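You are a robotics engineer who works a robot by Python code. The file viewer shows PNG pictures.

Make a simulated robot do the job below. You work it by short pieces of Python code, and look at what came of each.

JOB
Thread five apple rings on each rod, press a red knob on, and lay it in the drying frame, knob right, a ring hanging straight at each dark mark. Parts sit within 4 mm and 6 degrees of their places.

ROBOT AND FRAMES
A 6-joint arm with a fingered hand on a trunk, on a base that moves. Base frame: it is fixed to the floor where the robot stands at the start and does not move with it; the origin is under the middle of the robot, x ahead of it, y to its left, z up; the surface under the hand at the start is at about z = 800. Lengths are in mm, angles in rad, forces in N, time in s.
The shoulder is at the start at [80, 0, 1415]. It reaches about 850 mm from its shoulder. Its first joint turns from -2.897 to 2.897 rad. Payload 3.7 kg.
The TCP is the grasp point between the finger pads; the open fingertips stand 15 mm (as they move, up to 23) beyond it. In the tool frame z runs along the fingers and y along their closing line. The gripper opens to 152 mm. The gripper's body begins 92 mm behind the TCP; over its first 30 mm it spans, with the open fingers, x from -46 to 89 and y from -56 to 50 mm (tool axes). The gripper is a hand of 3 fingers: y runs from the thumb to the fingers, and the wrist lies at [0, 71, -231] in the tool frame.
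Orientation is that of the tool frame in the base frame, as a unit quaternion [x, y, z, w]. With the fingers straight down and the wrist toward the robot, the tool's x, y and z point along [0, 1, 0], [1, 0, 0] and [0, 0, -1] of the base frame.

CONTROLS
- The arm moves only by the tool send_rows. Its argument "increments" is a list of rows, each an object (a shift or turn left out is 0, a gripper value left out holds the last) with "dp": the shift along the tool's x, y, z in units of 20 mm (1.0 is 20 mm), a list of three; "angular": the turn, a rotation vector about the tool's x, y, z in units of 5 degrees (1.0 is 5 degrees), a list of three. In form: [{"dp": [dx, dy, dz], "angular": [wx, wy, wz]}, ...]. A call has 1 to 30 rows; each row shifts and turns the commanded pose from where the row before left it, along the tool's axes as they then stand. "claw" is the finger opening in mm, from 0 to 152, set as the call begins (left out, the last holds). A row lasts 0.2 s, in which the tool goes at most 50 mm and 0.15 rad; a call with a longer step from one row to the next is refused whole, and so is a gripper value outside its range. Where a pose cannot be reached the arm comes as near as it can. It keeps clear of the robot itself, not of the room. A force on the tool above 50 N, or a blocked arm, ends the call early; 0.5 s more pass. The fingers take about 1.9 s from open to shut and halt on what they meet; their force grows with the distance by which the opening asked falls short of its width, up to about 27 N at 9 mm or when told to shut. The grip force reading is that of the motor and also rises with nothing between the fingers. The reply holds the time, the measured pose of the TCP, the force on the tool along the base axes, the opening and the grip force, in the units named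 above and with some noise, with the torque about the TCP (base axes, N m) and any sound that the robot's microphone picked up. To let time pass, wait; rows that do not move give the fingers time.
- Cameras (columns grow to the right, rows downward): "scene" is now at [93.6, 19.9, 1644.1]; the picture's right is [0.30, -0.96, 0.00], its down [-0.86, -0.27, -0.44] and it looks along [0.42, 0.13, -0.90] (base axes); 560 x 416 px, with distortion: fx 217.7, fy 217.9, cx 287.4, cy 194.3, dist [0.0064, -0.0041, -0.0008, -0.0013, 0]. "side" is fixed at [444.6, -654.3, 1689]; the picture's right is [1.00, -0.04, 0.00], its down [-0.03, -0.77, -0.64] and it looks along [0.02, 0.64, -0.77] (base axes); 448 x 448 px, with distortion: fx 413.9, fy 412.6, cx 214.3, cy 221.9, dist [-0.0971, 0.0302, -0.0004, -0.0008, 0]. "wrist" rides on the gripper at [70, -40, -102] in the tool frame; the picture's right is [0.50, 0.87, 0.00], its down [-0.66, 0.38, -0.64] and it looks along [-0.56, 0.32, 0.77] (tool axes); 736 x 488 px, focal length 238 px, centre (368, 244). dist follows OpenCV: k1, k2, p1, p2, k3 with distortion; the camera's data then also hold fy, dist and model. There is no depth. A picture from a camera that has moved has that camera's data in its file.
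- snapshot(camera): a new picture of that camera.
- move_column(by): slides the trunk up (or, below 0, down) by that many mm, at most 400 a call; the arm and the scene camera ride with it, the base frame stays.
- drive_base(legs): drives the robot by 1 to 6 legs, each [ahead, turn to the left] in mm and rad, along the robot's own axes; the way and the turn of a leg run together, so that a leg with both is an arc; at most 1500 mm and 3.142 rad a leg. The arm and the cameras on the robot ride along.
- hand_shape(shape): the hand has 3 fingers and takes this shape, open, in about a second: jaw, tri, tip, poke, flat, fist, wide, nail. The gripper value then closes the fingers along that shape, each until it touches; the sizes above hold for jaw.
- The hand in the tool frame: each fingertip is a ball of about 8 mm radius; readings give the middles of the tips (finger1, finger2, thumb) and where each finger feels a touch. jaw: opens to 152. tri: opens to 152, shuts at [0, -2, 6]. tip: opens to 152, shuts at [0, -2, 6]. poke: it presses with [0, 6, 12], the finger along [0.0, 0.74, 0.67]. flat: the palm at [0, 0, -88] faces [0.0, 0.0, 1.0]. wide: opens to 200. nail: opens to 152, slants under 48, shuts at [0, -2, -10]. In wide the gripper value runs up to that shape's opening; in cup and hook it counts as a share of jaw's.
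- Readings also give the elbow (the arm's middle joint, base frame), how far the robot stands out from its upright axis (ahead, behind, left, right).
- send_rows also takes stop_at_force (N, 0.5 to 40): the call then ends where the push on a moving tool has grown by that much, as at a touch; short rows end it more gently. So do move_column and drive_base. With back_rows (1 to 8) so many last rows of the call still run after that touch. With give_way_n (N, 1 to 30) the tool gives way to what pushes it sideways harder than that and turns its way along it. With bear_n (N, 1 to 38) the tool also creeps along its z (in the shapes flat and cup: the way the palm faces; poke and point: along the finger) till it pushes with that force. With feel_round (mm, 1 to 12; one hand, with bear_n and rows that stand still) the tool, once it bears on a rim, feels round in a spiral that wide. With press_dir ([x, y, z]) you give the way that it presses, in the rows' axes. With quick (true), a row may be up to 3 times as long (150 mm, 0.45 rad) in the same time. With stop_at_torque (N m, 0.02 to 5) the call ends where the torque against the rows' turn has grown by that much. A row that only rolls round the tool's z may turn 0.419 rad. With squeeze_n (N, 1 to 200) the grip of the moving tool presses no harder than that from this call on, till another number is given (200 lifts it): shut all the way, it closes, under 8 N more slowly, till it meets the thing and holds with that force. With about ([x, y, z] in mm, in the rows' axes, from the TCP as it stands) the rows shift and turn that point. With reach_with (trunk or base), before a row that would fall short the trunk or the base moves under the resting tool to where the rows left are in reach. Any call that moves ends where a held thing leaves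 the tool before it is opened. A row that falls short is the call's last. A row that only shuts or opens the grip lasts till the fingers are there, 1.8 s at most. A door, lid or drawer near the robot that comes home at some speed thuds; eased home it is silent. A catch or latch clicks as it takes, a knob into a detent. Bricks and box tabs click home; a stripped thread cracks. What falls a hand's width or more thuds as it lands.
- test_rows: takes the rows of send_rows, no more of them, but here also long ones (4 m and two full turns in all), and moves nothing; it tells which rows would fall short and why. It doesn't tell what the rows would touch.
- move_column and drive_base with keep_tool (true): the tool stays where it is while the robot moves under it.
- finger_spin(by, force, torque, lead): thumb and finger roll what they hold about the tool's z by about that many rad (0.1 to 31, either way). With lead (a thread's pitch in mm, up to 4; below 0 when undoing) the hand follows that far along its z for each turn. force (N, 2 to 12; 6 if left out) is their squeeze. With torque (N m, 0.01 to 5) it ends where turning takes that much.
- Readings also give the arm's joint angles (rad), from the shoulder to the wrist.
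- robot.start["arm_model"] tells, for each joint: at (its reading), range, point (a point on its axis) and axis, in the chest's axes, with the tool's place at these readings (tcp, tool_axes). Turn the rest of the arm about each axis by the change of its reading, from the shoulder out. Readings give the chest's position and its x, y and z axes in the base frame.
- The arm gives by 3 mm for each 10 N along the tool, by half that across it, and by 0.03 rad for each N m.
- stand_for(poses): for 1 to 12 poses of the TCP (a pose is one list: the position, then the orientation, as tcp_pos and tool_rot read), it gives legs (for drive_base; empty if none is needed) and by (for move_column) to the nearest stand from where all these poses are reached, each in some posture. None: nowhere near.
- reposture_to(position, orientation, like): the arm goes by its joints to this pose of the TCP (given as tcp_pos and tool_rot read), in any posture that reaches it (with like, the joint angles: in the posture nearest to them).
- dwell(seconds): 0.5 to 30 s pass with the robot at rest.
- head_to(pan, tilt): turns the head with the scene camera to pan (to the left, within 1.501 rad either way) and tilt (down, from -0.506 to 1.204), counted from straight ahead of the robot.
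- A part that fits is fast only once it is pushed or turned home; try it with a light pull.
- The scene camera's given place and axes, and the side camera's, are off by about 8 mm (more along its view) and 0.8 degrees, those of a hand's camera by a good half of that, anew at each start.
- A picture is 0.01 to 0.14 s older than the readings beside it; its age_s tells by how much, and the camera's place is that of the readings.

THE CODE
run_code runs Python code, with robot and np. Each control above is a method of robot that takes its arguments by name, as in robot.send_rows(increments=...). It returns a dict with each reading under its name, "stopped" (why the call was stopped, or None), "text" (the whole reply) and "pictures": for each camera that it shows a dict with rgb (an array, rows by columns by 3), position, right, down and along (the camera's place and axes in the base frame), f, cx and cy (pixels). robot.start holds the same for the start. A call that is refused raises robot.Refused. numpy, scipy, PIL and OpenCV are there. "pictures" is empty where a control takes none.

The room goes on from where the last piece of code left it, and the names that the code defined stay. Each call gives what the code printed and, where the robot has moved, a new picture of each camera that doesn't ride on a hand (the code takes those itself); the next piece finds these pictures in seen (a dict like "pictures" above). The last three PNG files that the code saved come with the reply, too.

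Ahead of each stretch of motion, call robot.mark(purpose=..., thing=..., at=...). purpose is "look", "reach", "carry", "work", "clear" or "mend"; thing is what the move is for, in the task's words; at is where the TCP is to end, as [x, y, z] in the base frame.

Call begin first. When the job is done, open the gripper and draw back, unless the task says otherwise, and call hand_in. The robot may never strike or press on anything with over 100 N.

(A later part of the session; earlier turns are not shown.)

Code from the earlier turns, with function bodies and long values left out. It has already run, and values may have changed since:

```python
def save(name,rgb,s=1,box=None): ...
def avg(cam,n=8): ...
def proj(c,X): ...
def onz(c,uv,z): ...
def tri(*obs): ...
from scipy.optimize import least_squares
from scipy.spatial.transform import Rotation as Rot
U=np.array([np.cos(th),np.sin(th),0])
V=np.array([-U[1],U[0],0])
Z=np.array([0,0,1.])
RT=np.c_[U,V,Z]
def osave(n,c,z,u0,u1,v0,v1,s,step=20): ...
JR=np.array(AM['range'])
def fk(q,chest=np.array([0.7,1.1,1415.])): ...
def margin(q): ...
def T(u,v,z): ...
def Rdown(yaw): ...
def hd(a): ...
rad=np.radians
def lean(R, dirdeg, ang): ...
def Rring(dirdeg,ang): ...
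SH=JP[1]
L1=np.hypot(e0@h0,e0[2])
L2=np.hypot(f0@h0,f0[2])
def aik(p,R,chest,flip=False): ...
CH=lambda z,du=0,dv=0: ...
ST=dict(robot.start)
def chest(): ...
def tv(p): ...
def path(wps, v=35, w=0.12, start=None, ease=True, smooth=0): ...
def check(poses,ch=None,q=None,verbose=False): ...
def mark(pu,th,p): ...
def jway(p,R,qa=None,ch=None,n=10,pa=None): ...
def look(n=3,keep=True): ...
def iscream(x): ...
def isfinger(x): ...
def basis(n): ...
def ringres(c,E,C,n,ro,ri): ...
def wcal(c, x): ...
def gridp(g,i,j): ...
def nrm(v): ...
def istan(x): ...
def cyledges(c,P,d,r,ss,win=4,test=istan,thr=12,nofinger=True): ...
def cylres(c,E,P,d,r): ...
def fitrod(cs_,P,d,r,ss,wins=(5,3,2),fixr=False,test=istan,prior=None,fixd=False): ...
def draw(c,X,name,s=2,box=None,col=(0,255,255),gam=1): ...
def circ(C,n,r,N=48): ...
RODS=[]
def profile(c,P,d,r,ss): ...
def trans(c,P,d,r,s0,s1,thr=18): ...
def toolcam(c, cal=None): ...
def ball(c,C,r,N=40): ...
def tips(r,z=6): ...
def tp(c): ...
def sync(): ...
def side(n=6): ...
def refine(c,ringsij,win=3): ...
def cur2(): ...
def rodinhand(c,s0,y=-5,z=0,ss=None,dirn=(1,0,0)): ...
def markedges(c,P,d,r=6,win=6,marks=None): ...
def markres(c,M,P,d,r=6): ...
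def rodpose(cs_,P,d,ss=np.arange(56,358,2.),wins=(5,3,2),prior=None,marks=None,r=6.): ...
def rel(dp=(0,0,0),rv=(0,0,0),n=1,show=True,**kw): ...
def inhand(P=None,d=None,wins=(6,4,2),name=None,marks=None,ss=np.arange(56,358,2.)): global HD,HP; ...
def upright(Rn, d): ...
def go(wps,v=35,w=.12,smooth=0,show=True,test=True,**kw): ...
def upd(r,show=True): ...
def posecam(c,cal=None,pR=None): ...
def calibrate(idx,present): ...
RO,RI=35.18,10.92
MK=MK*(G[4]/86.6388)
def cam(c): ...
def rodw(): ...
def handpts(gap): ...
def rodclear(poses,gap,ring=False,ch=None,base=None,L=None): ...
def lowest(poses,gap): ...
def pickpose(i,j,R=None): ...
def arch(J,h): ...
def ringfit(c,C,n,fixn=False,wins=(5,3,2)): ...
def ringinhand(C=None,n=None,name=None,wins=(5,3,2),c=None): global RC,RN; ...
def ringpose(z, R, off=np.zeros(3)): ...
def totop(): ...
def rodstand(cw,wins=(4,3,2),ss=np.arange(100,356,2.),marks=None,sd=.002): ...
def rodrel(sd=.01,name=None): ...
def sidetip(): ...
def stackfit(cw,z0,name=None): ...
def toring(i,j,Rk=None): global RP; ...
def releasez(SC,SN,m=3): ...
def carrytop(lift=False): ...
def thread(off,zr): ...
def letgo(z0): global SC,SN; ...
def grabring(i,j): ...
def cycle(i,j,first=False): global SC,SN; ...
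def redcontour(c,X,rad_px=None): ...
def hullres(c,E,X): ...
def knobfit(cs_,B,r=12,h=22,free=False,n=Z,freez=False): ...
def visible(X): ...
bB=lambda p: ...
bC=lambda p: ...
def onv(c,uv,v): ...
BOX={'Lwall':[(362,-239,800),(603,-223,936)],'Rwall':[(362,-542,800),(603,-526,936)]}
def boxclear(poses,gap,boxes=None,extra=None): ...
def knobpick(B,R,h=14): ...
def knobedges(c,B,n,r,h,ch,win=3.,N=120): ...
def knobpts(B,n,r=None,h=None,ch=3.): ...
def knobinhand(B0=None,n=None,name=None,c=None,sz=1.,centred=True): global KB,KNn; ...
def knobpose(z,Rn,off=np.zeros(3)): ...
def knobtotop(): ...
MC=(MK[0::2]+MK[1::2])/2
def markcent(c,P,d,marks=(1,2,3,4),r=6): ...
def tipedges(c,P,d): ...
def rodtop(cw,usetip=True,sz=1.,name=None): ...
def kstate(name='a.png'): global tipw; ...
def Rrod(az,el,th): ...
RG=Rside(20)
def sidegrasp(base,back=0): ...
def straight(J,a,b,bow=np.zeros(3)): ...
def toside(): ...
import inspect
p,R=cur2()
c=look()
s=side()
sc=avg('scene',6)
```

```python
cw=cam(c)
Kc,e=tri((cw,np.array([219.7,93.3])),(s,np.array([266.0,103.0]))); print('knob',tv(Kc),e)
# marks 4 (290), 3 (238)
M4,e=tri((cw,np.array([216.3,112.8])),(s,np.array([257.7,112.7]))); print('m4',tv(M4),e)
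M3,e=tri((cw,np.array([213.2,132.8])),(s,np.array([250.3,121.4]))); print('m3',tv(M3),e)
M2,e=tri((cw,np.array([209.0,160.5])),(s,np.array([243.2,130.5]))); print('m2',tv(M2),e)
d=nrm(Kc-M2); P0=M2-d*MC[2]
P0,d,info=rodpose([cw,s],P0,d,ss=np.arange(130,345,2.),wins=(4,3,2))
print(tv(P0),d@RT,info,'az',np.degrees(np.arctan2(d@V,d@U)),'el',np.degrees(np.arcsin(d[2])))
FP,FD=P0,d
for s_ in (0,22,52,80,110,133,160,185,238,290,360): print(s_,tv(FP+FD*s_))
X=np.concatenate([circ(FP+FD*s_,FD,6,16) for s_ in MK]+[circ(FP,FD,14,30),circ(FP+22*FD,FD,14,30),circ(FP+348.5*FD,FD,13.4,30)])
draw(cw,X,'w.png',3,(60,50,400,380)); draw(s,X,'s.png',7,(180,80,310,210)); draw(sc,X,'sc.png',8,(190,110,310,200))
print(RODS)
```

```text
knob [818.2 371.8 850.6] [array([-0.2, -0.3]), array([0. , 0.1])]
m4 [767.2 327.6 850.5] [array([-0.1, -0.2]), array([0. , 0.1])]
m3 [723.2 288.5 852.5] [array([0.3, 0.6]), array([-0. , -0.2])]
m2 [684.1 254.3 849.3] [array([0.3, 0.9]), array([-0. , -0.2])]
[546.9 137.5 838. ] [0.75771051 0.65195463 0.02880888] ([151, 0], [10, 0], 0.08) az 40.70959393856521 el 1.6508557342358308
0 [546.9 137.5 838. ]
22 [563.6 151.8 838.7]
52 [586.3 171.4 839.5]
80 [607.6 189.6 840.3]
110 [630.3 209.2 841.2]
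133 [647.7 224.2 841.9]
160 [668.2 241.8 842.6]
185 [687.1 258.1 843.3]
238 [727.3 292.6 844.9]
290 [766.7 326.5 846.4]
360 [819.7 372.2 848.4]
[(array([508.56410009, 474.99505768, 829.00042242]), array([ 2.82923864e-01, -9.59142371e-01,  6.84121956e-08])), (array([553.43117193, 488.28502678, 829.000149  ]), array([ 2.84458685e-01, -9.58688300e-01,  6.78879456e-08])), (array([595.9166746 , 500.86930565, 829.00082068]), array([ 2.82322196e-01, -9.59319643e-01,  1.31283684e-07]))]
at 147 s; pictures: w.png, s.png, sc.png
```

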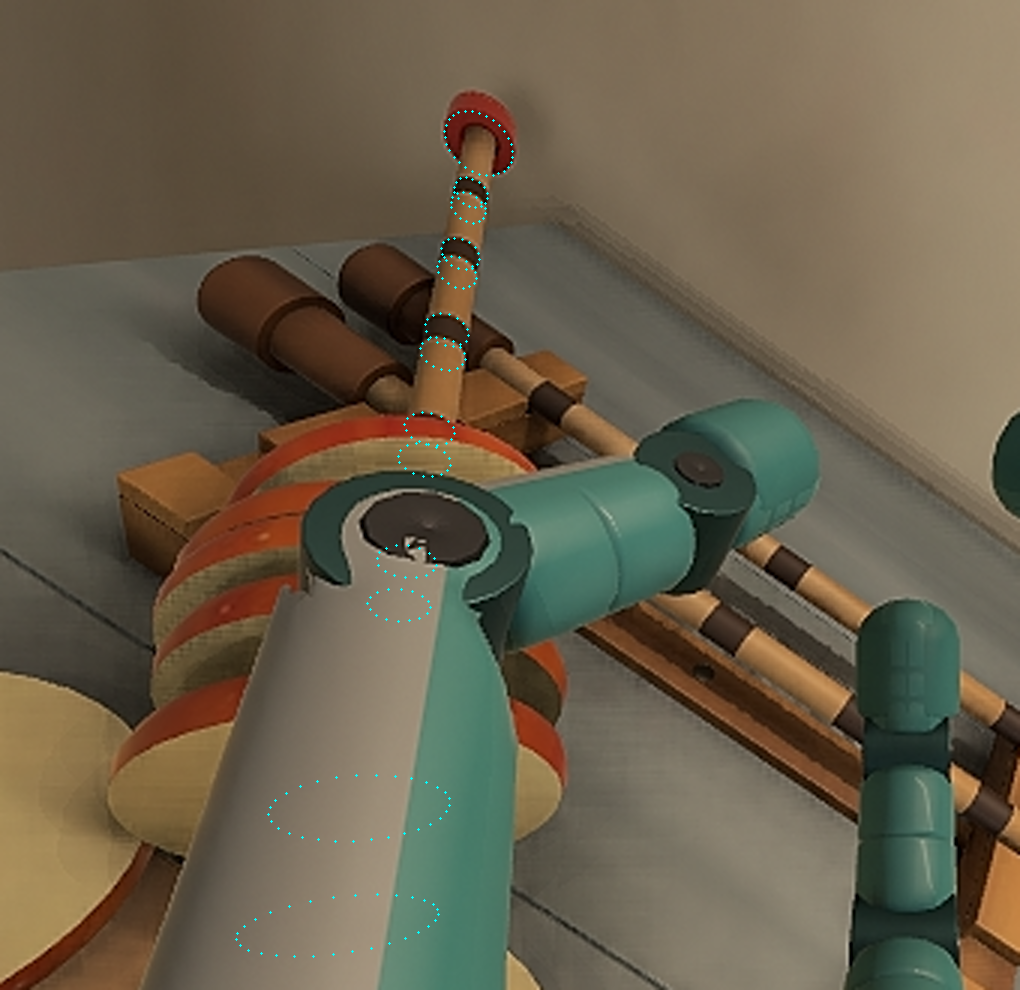

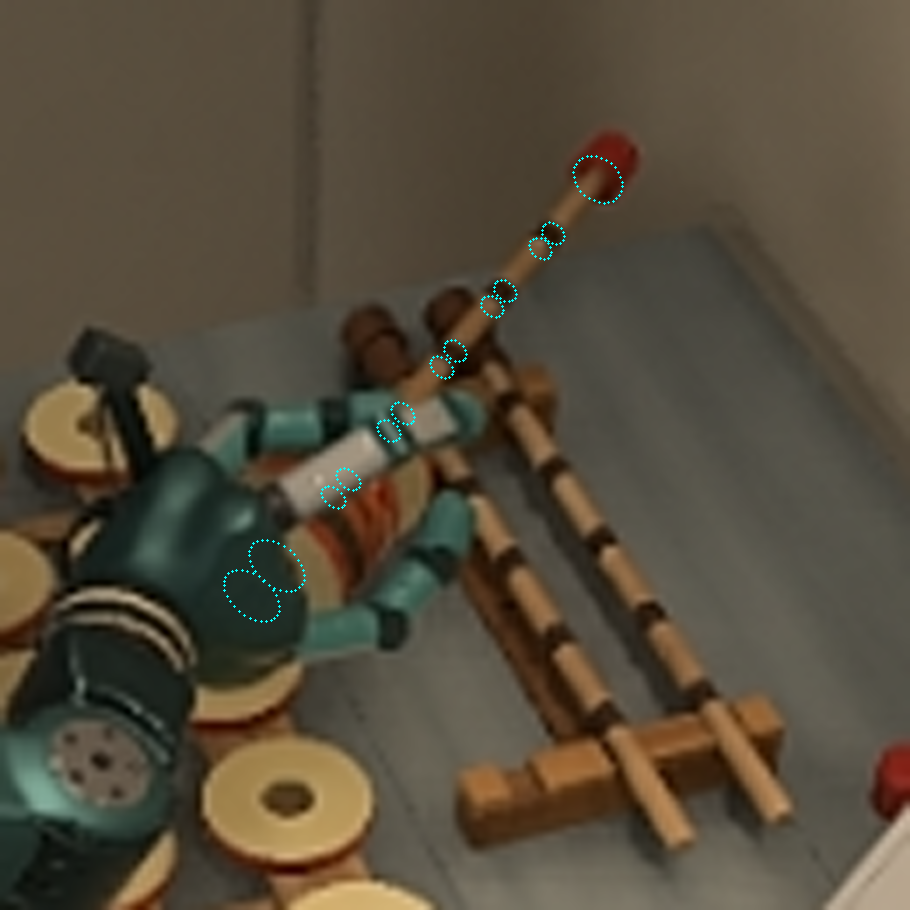

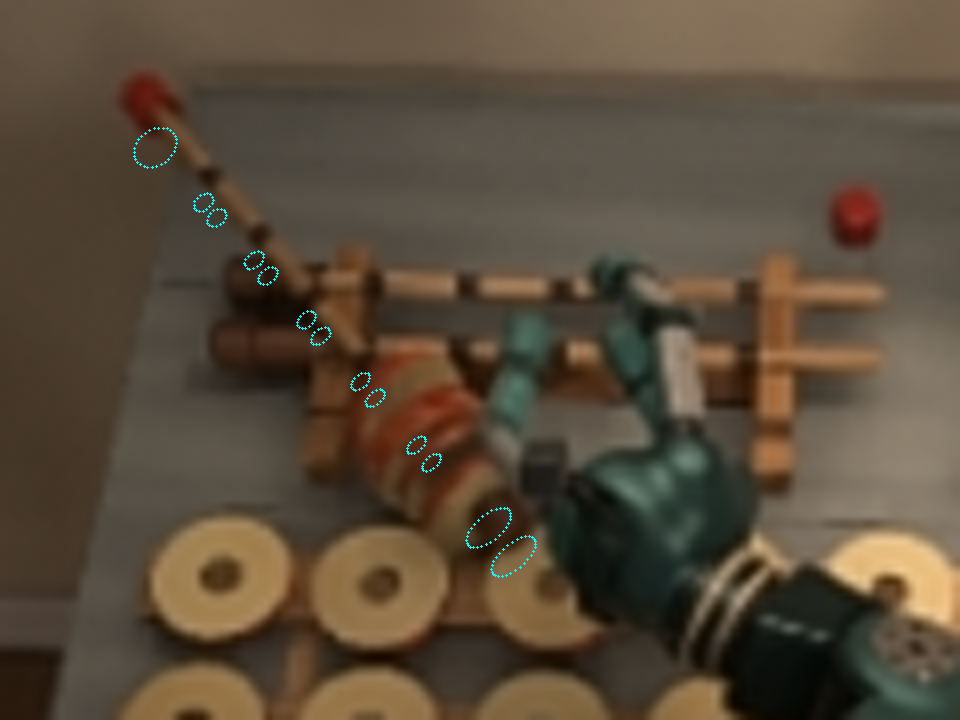

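```python
print(L1,L2,SH)
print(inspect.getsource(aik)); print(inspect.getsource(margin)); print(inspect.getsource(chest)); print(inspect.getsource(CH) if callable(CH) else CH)
FD=nrm(T(818.2,371.8,850.6)-T(684.1,254.3,846.5)); FP=T(684.1,254.3,847)-FD*188
for s_ in (140,160,175):
    pg=FP+FD*s_
    for az,th in ((221,0),(221,15),(221,30),(221,-15),(41,0),(41,-20),(41,-35)):
        R=Rrod(az,0,th); res=[]
        for cz in (1050,1100,1150,1200,1250,1300):
            q=aik(pg,R,CH(cz)); res.append(None if q is None else (round(margin(q),2),round(q[3],2),round(q[6],2)))
        print(s_,az,th,tv(pg),res)
```

```text
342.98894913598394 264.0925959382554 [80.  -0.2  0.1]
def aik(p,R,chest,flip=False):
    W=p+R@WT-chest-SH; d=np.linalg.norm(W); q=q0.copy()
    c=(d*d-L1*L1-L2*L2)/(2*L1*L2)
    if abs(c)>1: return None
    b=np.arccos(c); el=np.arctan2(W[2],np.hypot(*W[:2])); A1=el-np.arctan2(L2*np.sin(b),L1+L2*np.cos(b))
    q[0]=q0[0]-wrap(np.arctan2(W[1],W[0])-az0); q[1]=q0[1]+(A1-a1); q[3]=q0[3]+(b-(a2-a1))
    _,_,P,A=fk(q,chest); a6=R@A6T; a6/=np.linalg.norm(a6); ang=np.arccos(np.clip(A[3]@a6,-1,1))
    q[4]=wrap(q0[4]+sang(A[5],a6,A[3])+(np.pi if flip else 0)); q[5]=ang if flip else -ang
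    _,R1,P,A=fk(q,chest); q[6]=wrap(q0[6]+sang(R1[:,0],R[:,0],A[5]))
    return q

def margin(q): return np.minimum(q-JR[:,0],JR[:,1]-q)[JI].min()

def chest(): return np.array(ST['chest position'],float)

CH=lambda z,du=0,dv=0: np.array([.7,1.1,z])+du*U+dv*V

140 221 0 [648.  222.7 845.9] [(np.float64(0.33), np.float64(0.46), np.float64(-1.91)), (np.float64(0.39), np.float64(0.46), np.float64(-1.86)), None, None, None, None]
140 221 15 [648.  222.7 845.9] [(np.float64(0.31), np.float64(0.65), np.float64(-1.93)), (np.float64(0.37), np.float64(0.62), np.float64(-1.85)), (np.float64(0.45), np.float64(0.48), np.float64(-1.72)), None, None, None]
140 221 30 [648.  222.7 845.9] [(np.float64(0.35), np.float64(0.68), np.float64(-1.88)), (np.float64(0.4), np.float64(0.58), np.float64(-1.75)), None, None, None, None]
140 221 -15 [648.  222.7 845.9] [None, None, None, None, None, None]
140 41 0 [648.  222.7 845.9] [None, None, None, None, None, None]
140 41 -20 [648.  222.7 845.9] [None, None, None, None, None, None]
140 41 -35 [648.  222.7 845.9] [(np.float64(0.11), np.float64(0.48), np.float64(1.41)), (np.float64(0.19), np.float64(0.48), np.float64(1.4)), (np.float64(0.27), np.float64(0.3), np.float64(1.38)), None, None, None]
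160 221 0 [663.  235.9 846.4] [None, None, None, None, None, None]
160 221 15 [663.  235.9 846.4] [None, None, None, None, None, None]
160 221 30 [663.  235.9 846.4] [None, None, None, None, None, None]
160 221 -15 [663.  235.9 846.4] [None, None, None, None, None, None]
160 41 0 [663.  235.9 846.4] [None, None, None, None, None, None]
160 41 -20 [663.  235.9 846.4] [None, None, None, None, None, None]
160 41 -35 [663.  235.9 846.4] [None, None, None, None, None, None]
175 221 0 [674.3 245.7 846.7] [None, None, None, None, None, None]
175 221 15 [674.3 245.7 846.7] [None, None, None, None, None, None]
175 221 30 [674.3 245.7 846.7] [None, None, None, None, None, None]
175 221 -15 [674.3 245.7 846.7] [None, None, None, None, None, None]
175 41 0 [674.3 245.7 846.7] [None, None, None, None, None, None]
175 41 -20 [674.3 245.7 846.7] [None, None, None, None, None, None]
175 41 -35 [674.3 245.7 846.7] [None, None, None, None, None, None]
at 147 s; pictures: none, as the robot has not moved
```

```python
def pose7(p,R): return list(map(float,p))+Rot.from_matrix(R).as_quat().tolist()
pg=FP+FD*165
print(robot.stand_for(poses=[pose7(pg,Rrod(221,0,10)),pose7(pg+70*Z,Rrod(221,0,10))])['text'])
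print(robot.stand_for(poses=[pose7(pg,Rrod(221,0,0)),pose7(T(781,-37,818),Rring(200,3)),pose7(T(394,-480,945),lean(Rdown(rad(90)),90,30))])['text'])
s=side(10)
X=np.concatenate([circ(np.array([0,0,z]),Z,268,60) for z in (0,200)]+[np.array([T(u,v,801.3) for u in (300,320,340) for v in np.arange(-600,400,20)])])
draw(s,X,'s.png',3,(0,100,300,448),gam=.55)
draw(sc,None,'sc.png',3,(100,60,560,300),gam=.55)
```

```text
legs: [[0.0, 0.464], [167.7, 0.0], [0.0, -0.202]]
by: -100.0
legs: [[0.0, 0.464], [167.7, 0.0], [0.0, -0.464]]
by: -200.0
at 147 s; pictures: scene, side, s.png, sc.png
```

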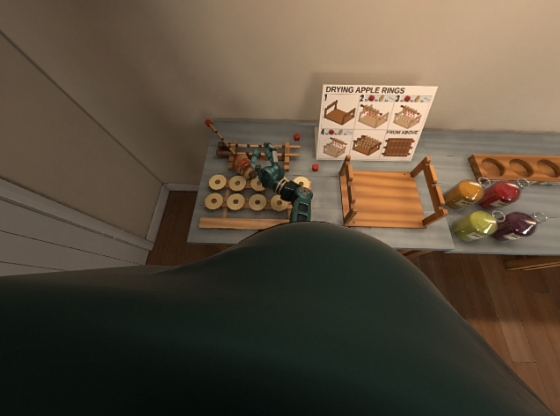

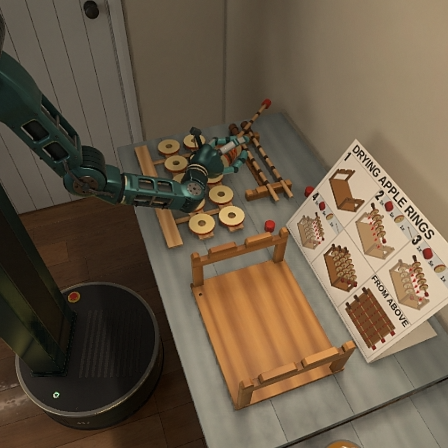

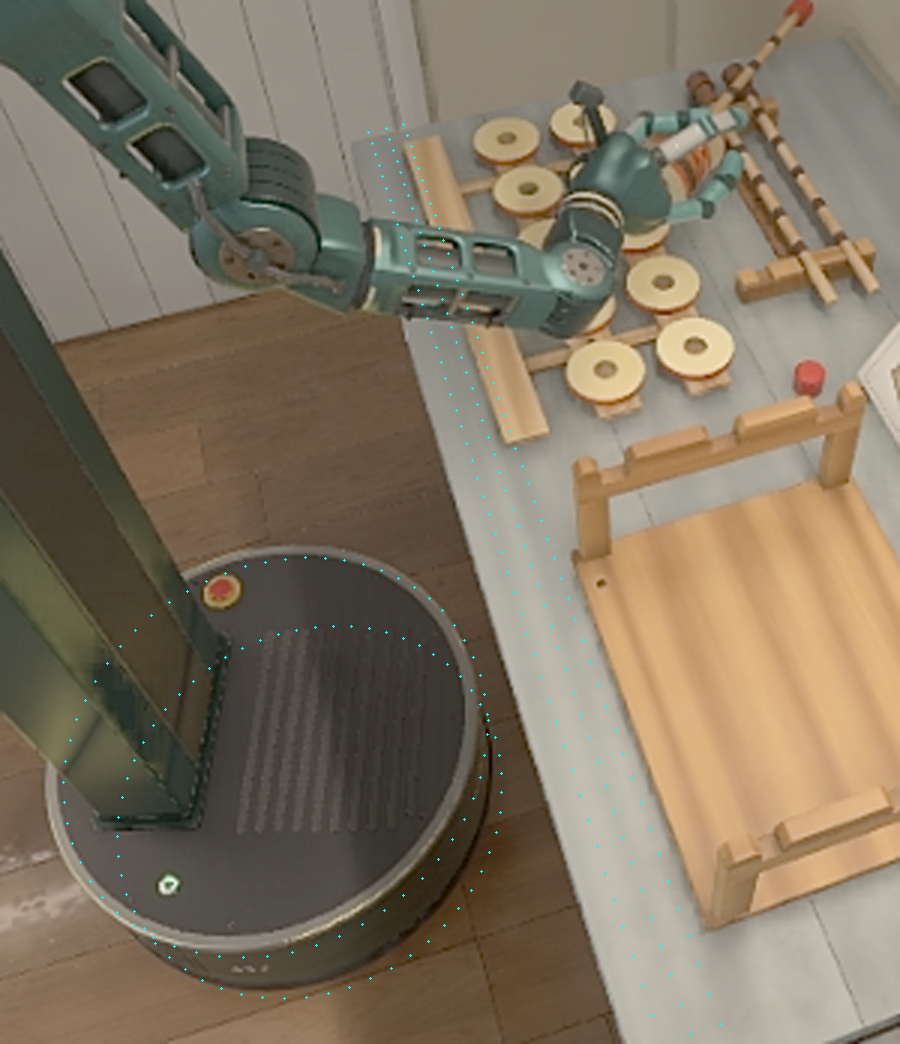

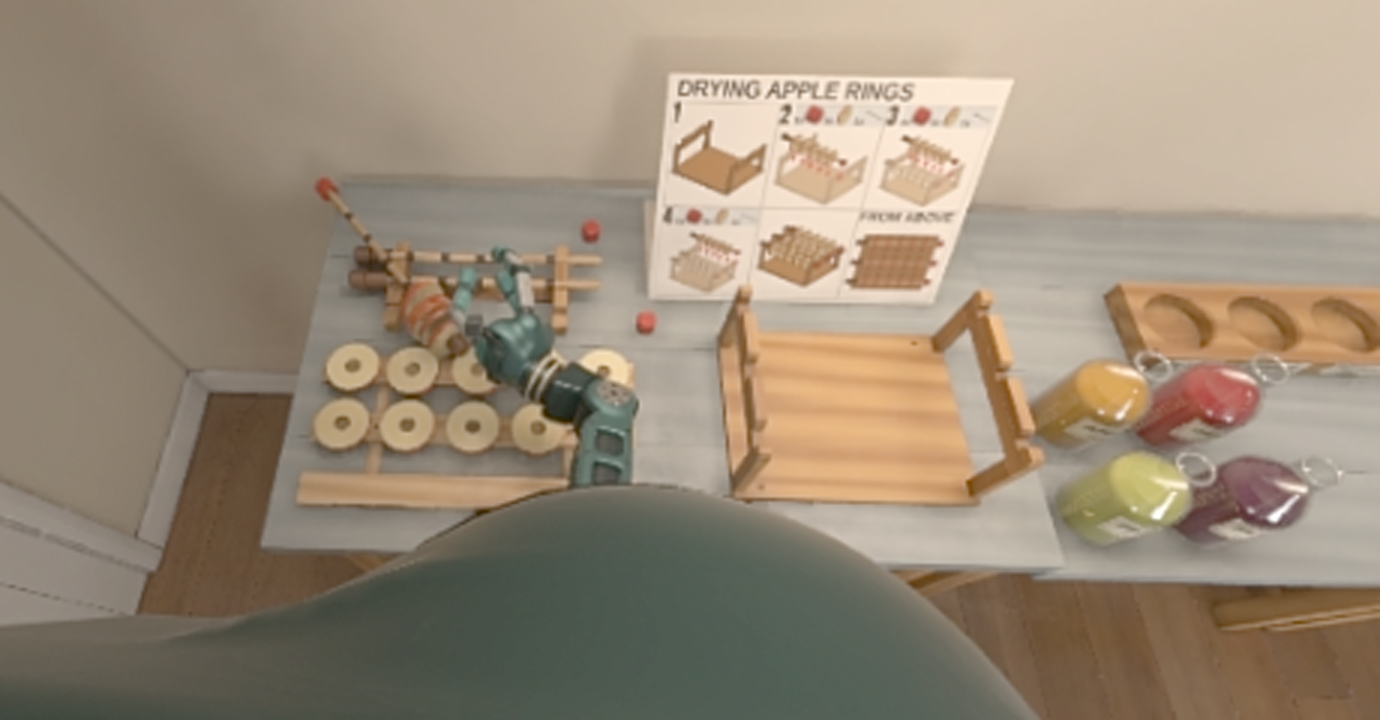

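```python
RF=Rrod(221,0,0); pg=FP+FD*165+RF@np.array([0,4.7,-5.3])
pv=pg+60*Z+150*Z-np.array([100,0,0]); print(tv(pv))
p,R=cur2()
p1=p+45*Z
w=[(p1,R)]+jway(pv,RF,qa=aik(p1,R,chest()),pa=(p1,R),n=8)
ps=path(w,v=40,w=.14,smooth=.8); check(ps,verbose=True)
print([round(lowest([x],36)[0]) if hasattr(lowest([x],36),'__len__') else round(lowest([x],36)) for x in ps])
q=aik(pg,RF,chest()+[100,0,-150]); print(q.round(2),margin(q),[tv(x) for x in fk(q,chest()+[100,0,-150])[2]])
print(JR)
```

```text
[ 567.8  271.1 1061.8]
[606.5  93.7 950.4] [-0.2   0.2   1.04  1.73 -1.16 -0.36]
[606.6 102.1 974.6] [-0.21  0.18  1.18  1.65 -1.15 -0.27]
[607.  120.5 980.5] [-0.24  0.2   1.18  1.57 -1.18 -0.31]
[607.4 140.6 982.9] [-0.26  0.23  1.17  1.48 -1.2  -0.36]
[607.4 160.5 985. ] [-0.29  0.26  1.17  1.4  -1.22 -0.42]
[605.6 179.3 985.3] [-0.31  0.29  1.16  1.31 -1.24 -0.47]
[602.5 197.3 984.6] [-0.34  0.32  1.14  1.23 -1.27 -0.53]
[599.4 215.2 983.9] [-0.37  0.35  1.14  1.14 -1.29 -0.59]
[595.6 231.6 982.2] [-0.39  0.38  1.13  1.05 -1.31 -0.64]
[591.  245.7 979.4] [-0.42  0.41  1.11  0.97 -1.34 -0.7 ]
[586.1 259.2 976.3] [-0.45  0.44  1.1   0.88 -1.36 -0.76]
[581.3 271.9 973.1] [-0.48  0.47  1.09  0.79 -1.38 -0.82]
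[576.7 281.5 969.7] [-0.5   0.5   1.08  0.7  -1.41 -0.88]
[572.2 289.3 966.1] [-0.53  0.53  1.07  0.61 -1.44 -0.94]
[567.8 296.8 962.7] [-0.56  0.57  1.06  0.52 -1.46 -1.  ]
[564.4 301.6 960.4] [-0.59  0.6   1.05  0.42 -1.49 -1.06]
[561.9 303.9 959. ] [-0.62  0.63  1.04  0.33 -1.52 -1.13]
[559.6 305.8 958. ] [-0.65  0.67  1.03  0.23 -1.54 -1.19]
[558.5 305.7 959.4] [-0.68  0.7   1.02  0.13 -1.57 -1.26]
[558.6 303.4 963.4] [-0.72  0.74  1.    0.03 -1.6  -1.32]
[559.  300.7 968.2] [-0.75  0.77  0.99 -0.07 -1.62 -1.39]
[560.3 296.7 977.1] [-0.78  0.81  0.98 -0.18 -1.66 -1.47]
[562.3 291.4 989.8] [-0.82  0.85  0.96 -0.29 -1.69 -1.54]
[ 564.3  286.  1004.7] [-0.85  0.89  0.95 -0.41 -1.72 -1.62]
[ 565.9  280.1 1025.6] [-0.89  0.93  0.94 -0.53 -1.75 -1.7 ]
[ 567.2  274.1 1049.7] [-0.93  0.98  0.92 -0.66 -1.78 -1.78]
[ 567.8  271.1 1061.8] [-0.95  1.    0.91 -0.72 -1.79 -1.83]
rows 27 margin 0.22 jump 0.14 end [-0.95  1.    0.91 -0.72 -1.79 -1.83]
[893, 918, 926, 932, 933, 934, 934, 935, 931, 926, 922, 919, 916, 915, 915, 916, 920, 923, 925, 931, 937, 948, 964, 981, 1005, 1032, 1045]
[-0.95  0.96  0.    0.75 -0.7  -1.65 -1.7 ] 0.3602770030414495 [array([ 172.5,  -51.5, 1343.5]), array([ 172.5,  -51.4, 1245.3]), array([ 409.2,  133.6, 1079.8]), array([ 478.5,  187.8, 1057. ]), array([ 617.3,  296.1, 1082.4]), array([ 646.9,  262.2, 1028.7])]
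[[-2.86234  2.86234]
 [-1.15192  2.16421]
 [ 0.       0.     ]
 [ 0.03491  2.56563]
 [-2.86234  2.86234]
 [-2.00713  0.95993]
 [-3.00197  3.00197]]
at 147 s; pictures: none, as the robot has not moved
```

```python
mark('mend','fallen rod with rings',pg+60*Z)
r=go(w,v=40,w=.14,smooth=.8,claw=30)
r=upd(robot.drive_base(legs=[[100,0]]))
print(r['text'])
```

```text
t 152.9 stop: None tcp [ 566.8  271.3 1064.1] F [0.0, 0.1, -0.7] gap 30.6 gf 0.1 q [-0.95  1.    0.91 -0.72 -1.8  -1.83] cz 1395.2
t 154.7 stop: None tcp [ 659.6  245.9 1063.4] F [0.4, -0.6, -0.7] gap 30.6 gf 0.0 q [-0.95  1.    0.91 -0.72 -1.8  -1.83] cz 1394.9
clock: 154.7
tcp_pos: [562.6, 423.1, 1063.4]
tool_rot: [-0.48, 0.877, 0.0, -0.001]
ft_force: [0.4, -0.6, -0.7]
wrist_torque: [-0.02, -0.04, 0.0]
finger_gap: 30.6
grasp_force: 0.0
shape: jaw
fingertips: [[20.0, 12.3, 6.6], [-19.6, 11.1, 6.5], [-0.3, -23.4, 5.8]]
joint angles: [-0.951, 1.0, 0.0, 0.908, -0.717, -1.798, -1.829]
elbow: [353.3, 250.2, 1239.0]
trunk travel left (down, up): [-755.0, 85.0]
robot x, y, heading: [97.8, 2.0, -0.003]
stands out: [528.0, 268.0, 520.0, 304.0]
chest position: [95.8, 0.5, 1394.9]
chest axes: [[1.0, 0.0015, 0.0012], [-0.0015, 1.0, -0.0002], [-0.0012, 0.0002, 1.0]]
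head pan, tilt: [0.3, 1.117]
at 155 s; pictures: scene, side
```

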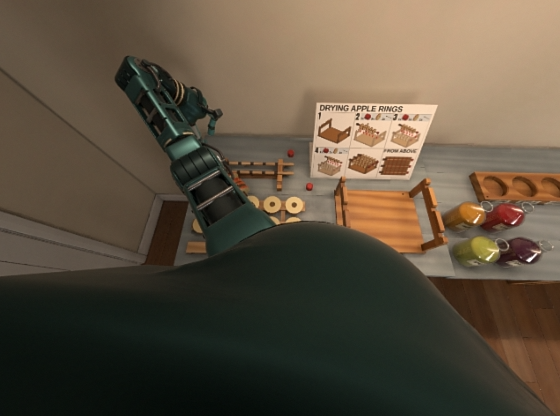

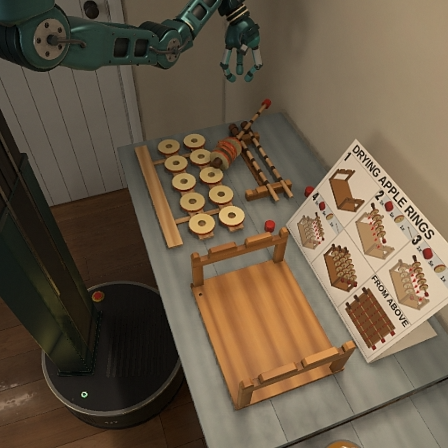

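```python
cA=look(); save('w0.png',cA['rgb'],2)
r=upd(robot.move_column(by=-155))
cB=look(4); save('w.png',cB['rgb'],2)
s=side(); save('s.png',s['rgb'],6,(170,70,310,220))
```

```text
t 157.1 stop: None tcp [659.2 245.7 908.4] F [-0.3, 0.3, -0.4] gap 30.6 gf 0.0 q [-0.95  1.    0.9  -0.72 -1.79 -1.83] cz 1242.0
at 157 s; pictures: scene, side, w0.png, w.png, s.png
```

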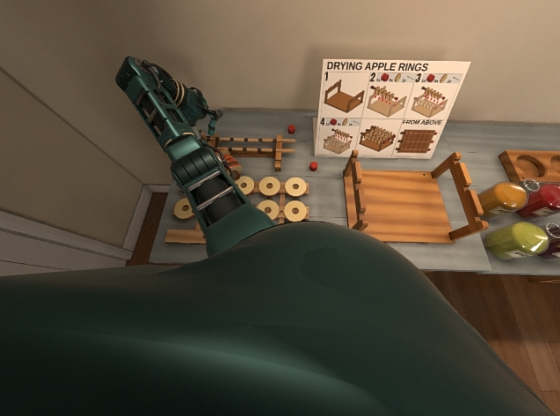

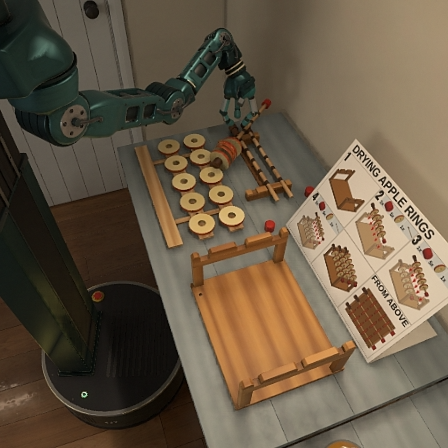

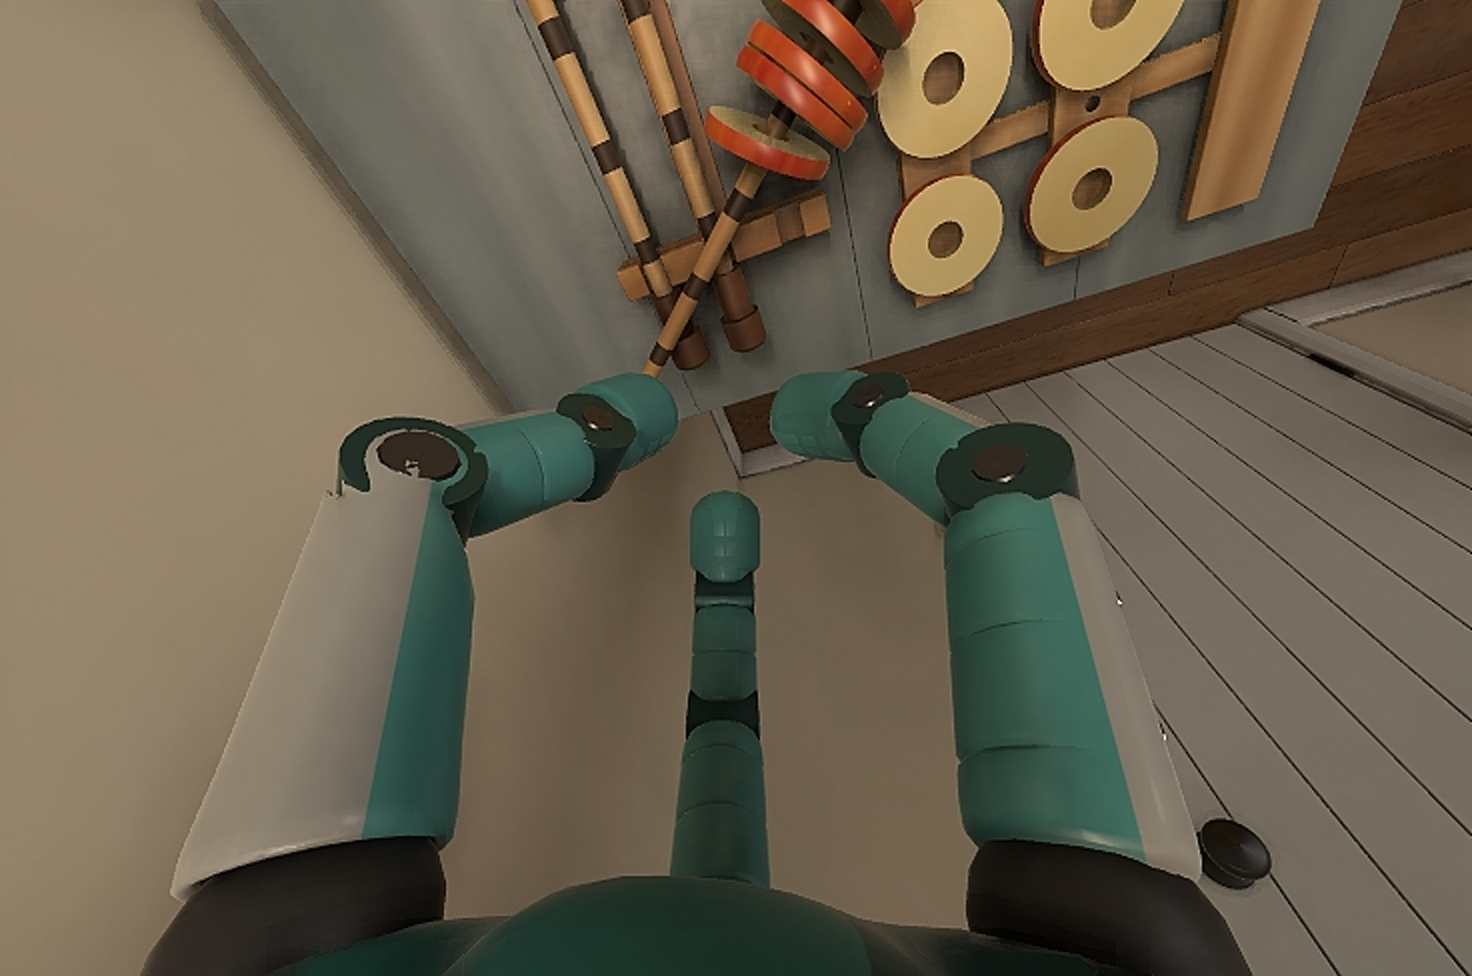

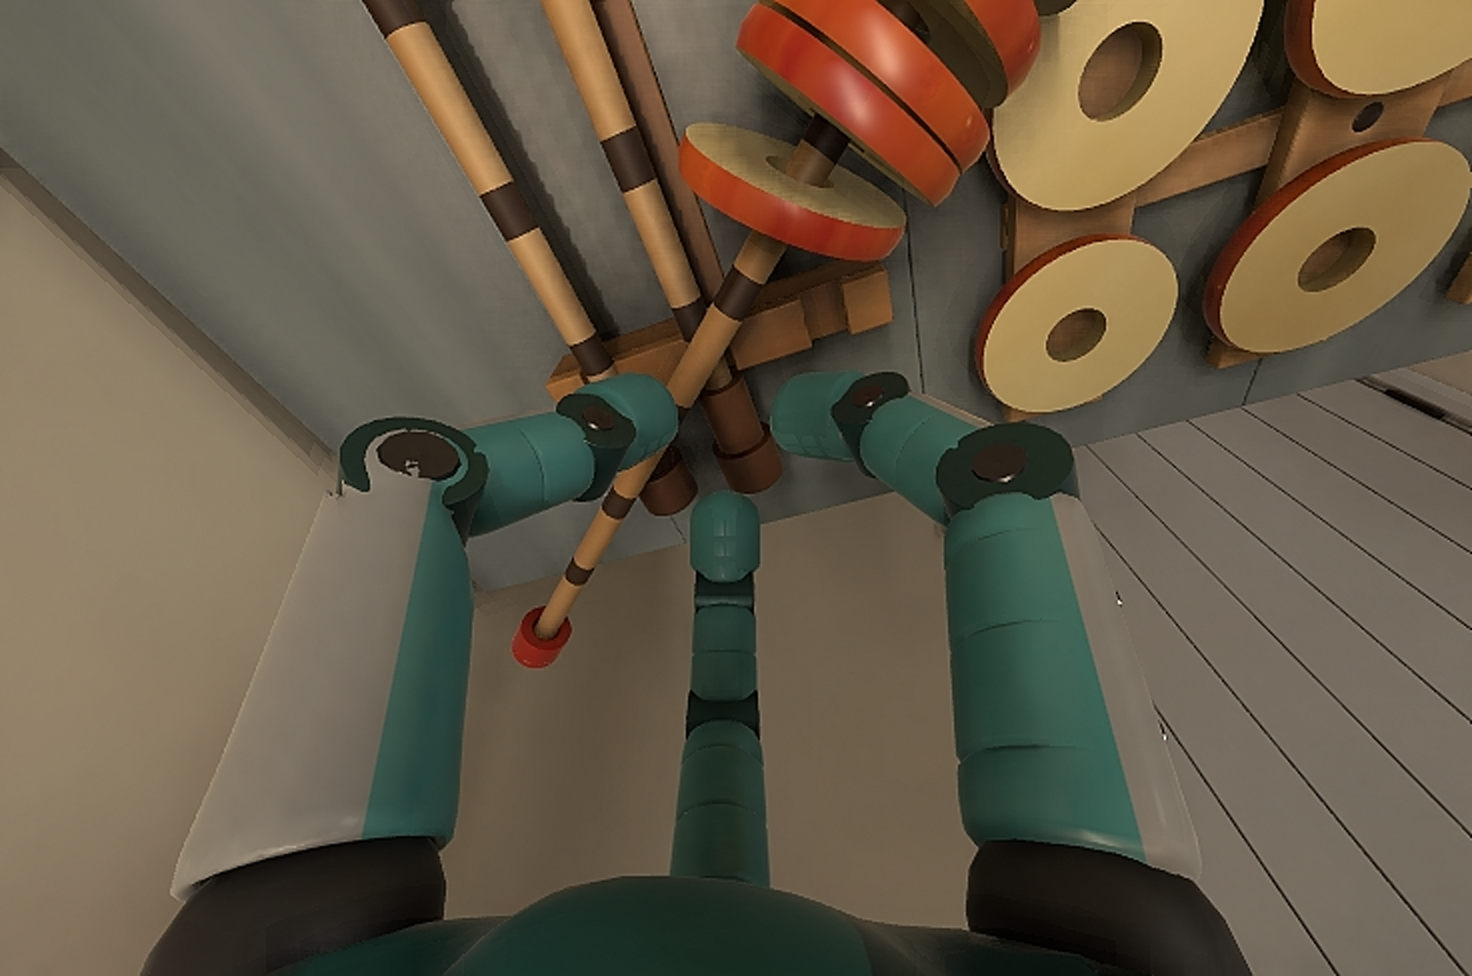

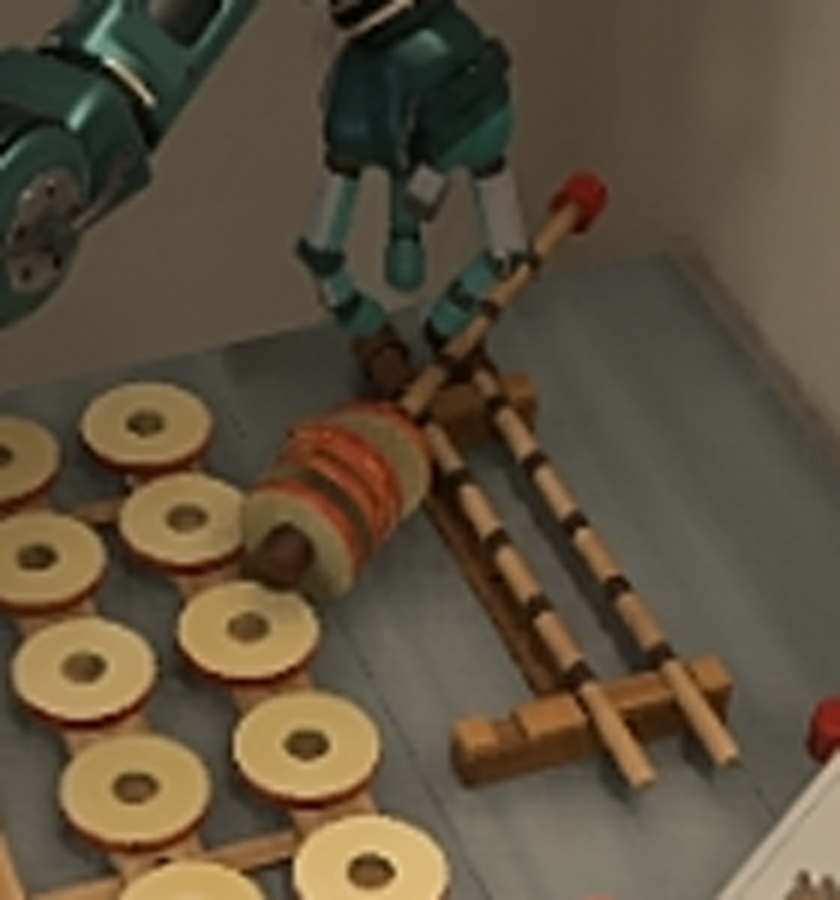

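```python
a,b=cam(cA),cam(cB)
P0=FP.copy(); d=FD.copy()
# first guess from the marks seen in B
for nm,uv in (('m0',(412,72)),('m1',(367.5,148)),('m3',(309,253.5)),('m4',(289,287.5))): print(nm,tv(onz(b,np.array(uv,float),851)[0]))
m1=onz(b,np.array([367.5,148.]),851)[0]; m4=onz(b,np.array([289,287.5]),856)[0]; d=nrm(m4-m1); P0=m1-5*Z-d*MC[1]
P0,d,info=rodpose([b],P0,d,ss=np.arange(88,345,2.),wins=(6,4,3,2)); print(tv(P0),d@RT,info)
P1,d1,info=rodpose([a,b],P0,d,ss=np.arange(88,345,2.),wins=(3,2)); print(tv(P1),d1@RT,info)
FP,FD=P0,d
print('az',np.degrees(np.arctan2(d@V,d@U)),'el',np.degrees(np.arcsin(d[2])))
for s_ in (0,22,52,80,110,133,150,160,185,238,290,360): print(s_,tv(FP+FD*s_))
RR=[]
for u in (669.2,713.2):
    P,dd,info=rodpose([b],T(u,311,827.3),-V,ss=np.arange(56,230,2.),wins=(4,3,2),marks=(0,1,2)); print(tv(P),dd@RT,info); RR.append((P,dd))
X=np.concatenate([circ(FP+FD*s_,FD,6,16) for s_ in MK]+[circ(FP+348.5*FD,FD,13.4,30)]+[circ(P+dd*s_,dd,6,16) for P,dd in RR for s_ in MK[:4]])
draw(b,X,'w.png',3,(200,0,540,340))
osave('o.png',b,836,590,740,150,320,6,10)
```

```text
m0 [612.4 192.4 851. ]
m1 [647.8 222.3 851. ]
m3 [726.6 292.2 851. ]
m4 [767.9 327.4 851. ]
[546.5 138.  836.4] [0.76006521 0.64884882 0.03600129] ([147], [35], 0.13)
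[546.3 138.4 835.4] [0.76081279 0.64775619 0.03969657] ([65, 152], [34, 35], 0.23)
az 40.48656373813855 el 2.0631676648163095
0 [546.5 138.  836.4]
22 [563.3 152.3 837.2]
52 [586.1 171.8 838.3]
80 [607.4 189.9 839.3]
110 [630.2 209.4 840.3]
133 [647.6 224.3 841.2]
150 [660.6 235.4 841.8]
160 [668.2 241.9 842.1]
185 [687.2 258.1 843. ]
238 [727.4 292.5 844.9]
290 [767.  326.2 846.8]
360 [820.2 371.6 849.3]
[668.4 312.  826.1] [-0.0019531  -0.99989878  0.01409328] ([72], [17], 0.08)
[711.7 312.1 827.5] [ 3.66289398e-03 -9.99993291e-01 -1.58373155e-05] ([81], [21], 0.07)
at 157 s; pictures: w.png, o.png
```

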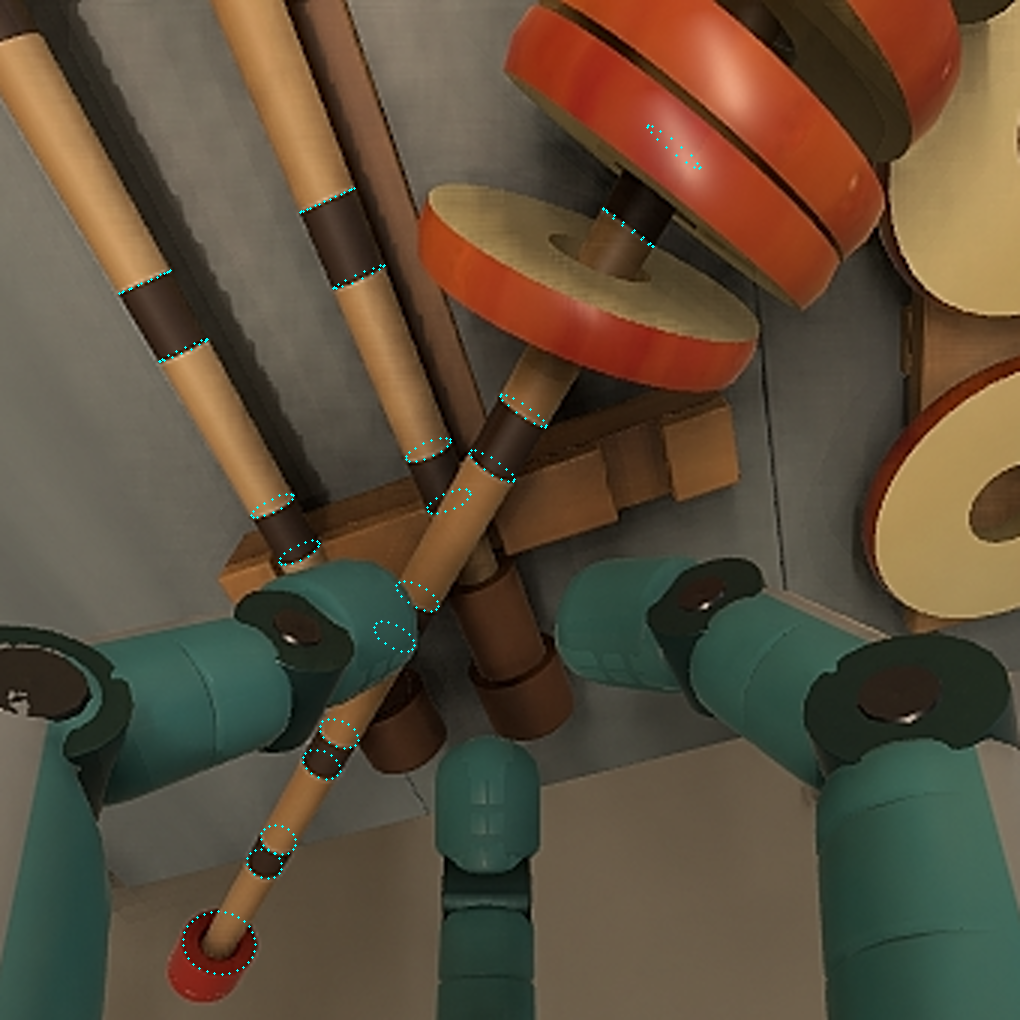

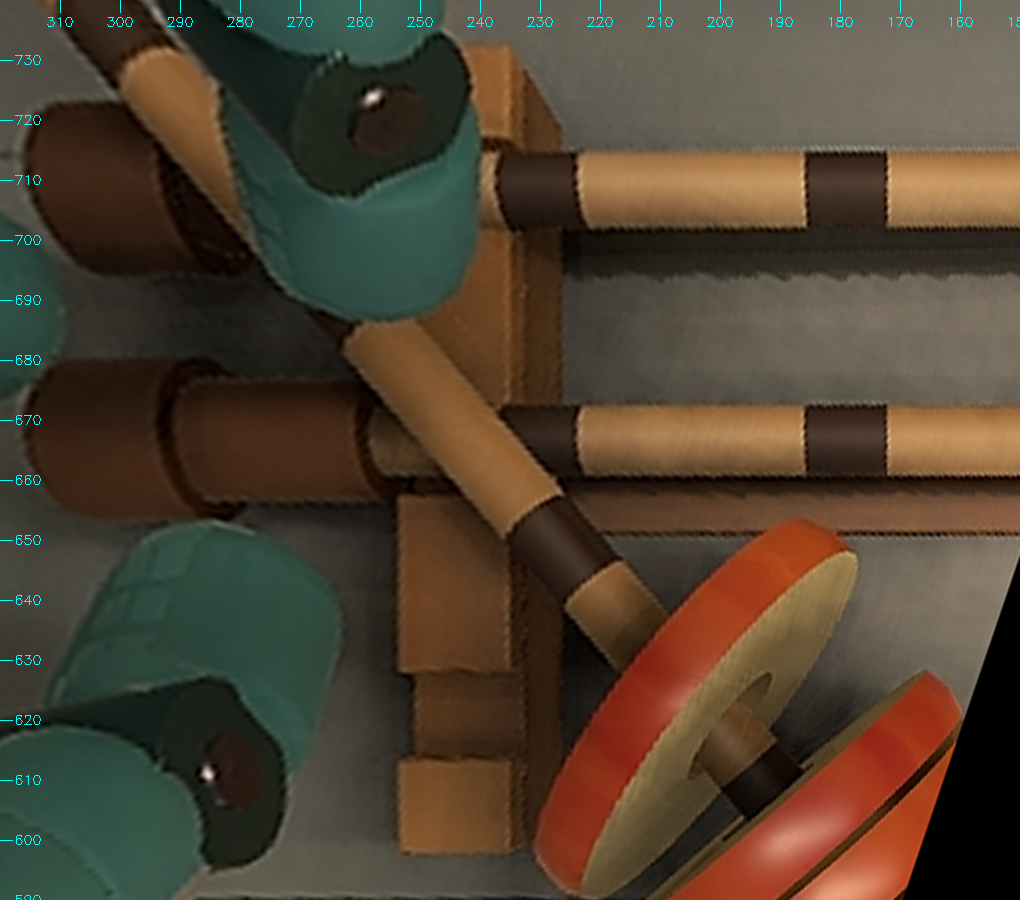

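```python
# tooth corners in A and B
for nm,ua,ub_ in (('t0 far-left',(415.5,113.5),(446.5,160)),('t0 near',(411.5,98.5),(441.5,134.5)),('t1',(390.5,122.5),(406,174)),):
    X,e=tri((a,np.array(ua,float)),(b,np.array(ub_,float))); print(nm,tv(X),e)
draw(a,None,'a.png',8,(300,60,440,180)); 
# ring 5 by hand-picked points of the edge of its head-side face
pts=np.array([(432,188),(470,185),(540,200),(600,224),(690,265),(735,300),(758,330),(750,339),(700,338),(640,323),(560,292),(480,250),(435,213),(427,198)],float)/3+(200,0)-1/3
def ringman(c,pts,C,n,r=RO):
    a_,b_=basis(n)
    def f(x):
        C_=C+x[:3]; n_=nrm(n+x[3]*a_+x[4]*b_); uv=proj(c,circ(C_,n_,r,360)); return np.r_[np.linalg.norm(uv[None]-pts[:,None],axis=2).min(1),x[:3]/30,x[3:]/2]
    s=least_squares(f,np.zeros(5),diff_step=None,x_scale=[1,1,1,.03,.03],jac='3-point'); x=s.x; return C+x[:3],nrm(n+x[3]*a_+x[4]*b_),np.abs(s.fun[:len(pts)]).mean()
C5,n5,e=ringman(b,pts,FP+FD*98-4*Z,nrm(FD-.25*Z)); print(tv(C5),n5@RT,e,'s',(C5-FP)@FD)
X=np.r_[circ(C5,n5,RO,80),circ(C5+9*n5,n5,RO,80),circ(C5,n5,RI,30)]
draw(b,X,'w.png',5,(320,0,520,200))
for an in (0,20,40,60,90):
    e=np.cos(rad(an))*Z+np.sin(rad(an))*hd(rad(130.5)); e=nrm(e-n5*(e@n5)); print(an,((C5+9*n5+RO*e-FP)@FD).round(1),tv(C5+9*n5+RO*e))
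```

```text
t0 far-left [594.9 259.4 823.5] [array([-0.3,  0.2]), array([ 0.4, -0.3])]
t0 near [594.5 243.5 812.1] [array([ 0.2, -0.2]), array([-0.3,  0.3])]
t1 [627.7 257.6 829.7] [array([-0.1,  0.1]), array([ 0.2, -0.1])]
[619.4 198.1 836.5] [ 0.58760901  0.80145279 -0.11130625] 0.3179223058089523 s 94.38775189225687
0 108.1 [627.  208.5 870.4]
20 105.1 [617.5 215.2 868.4]
40 101.9 [608.7 220.8 862.7]
60 98.8 [601.8 224.7 853.8]
90 95.1 [596.4 226.2 836.4]
at 157 s; pictures: a.png, w.png
```

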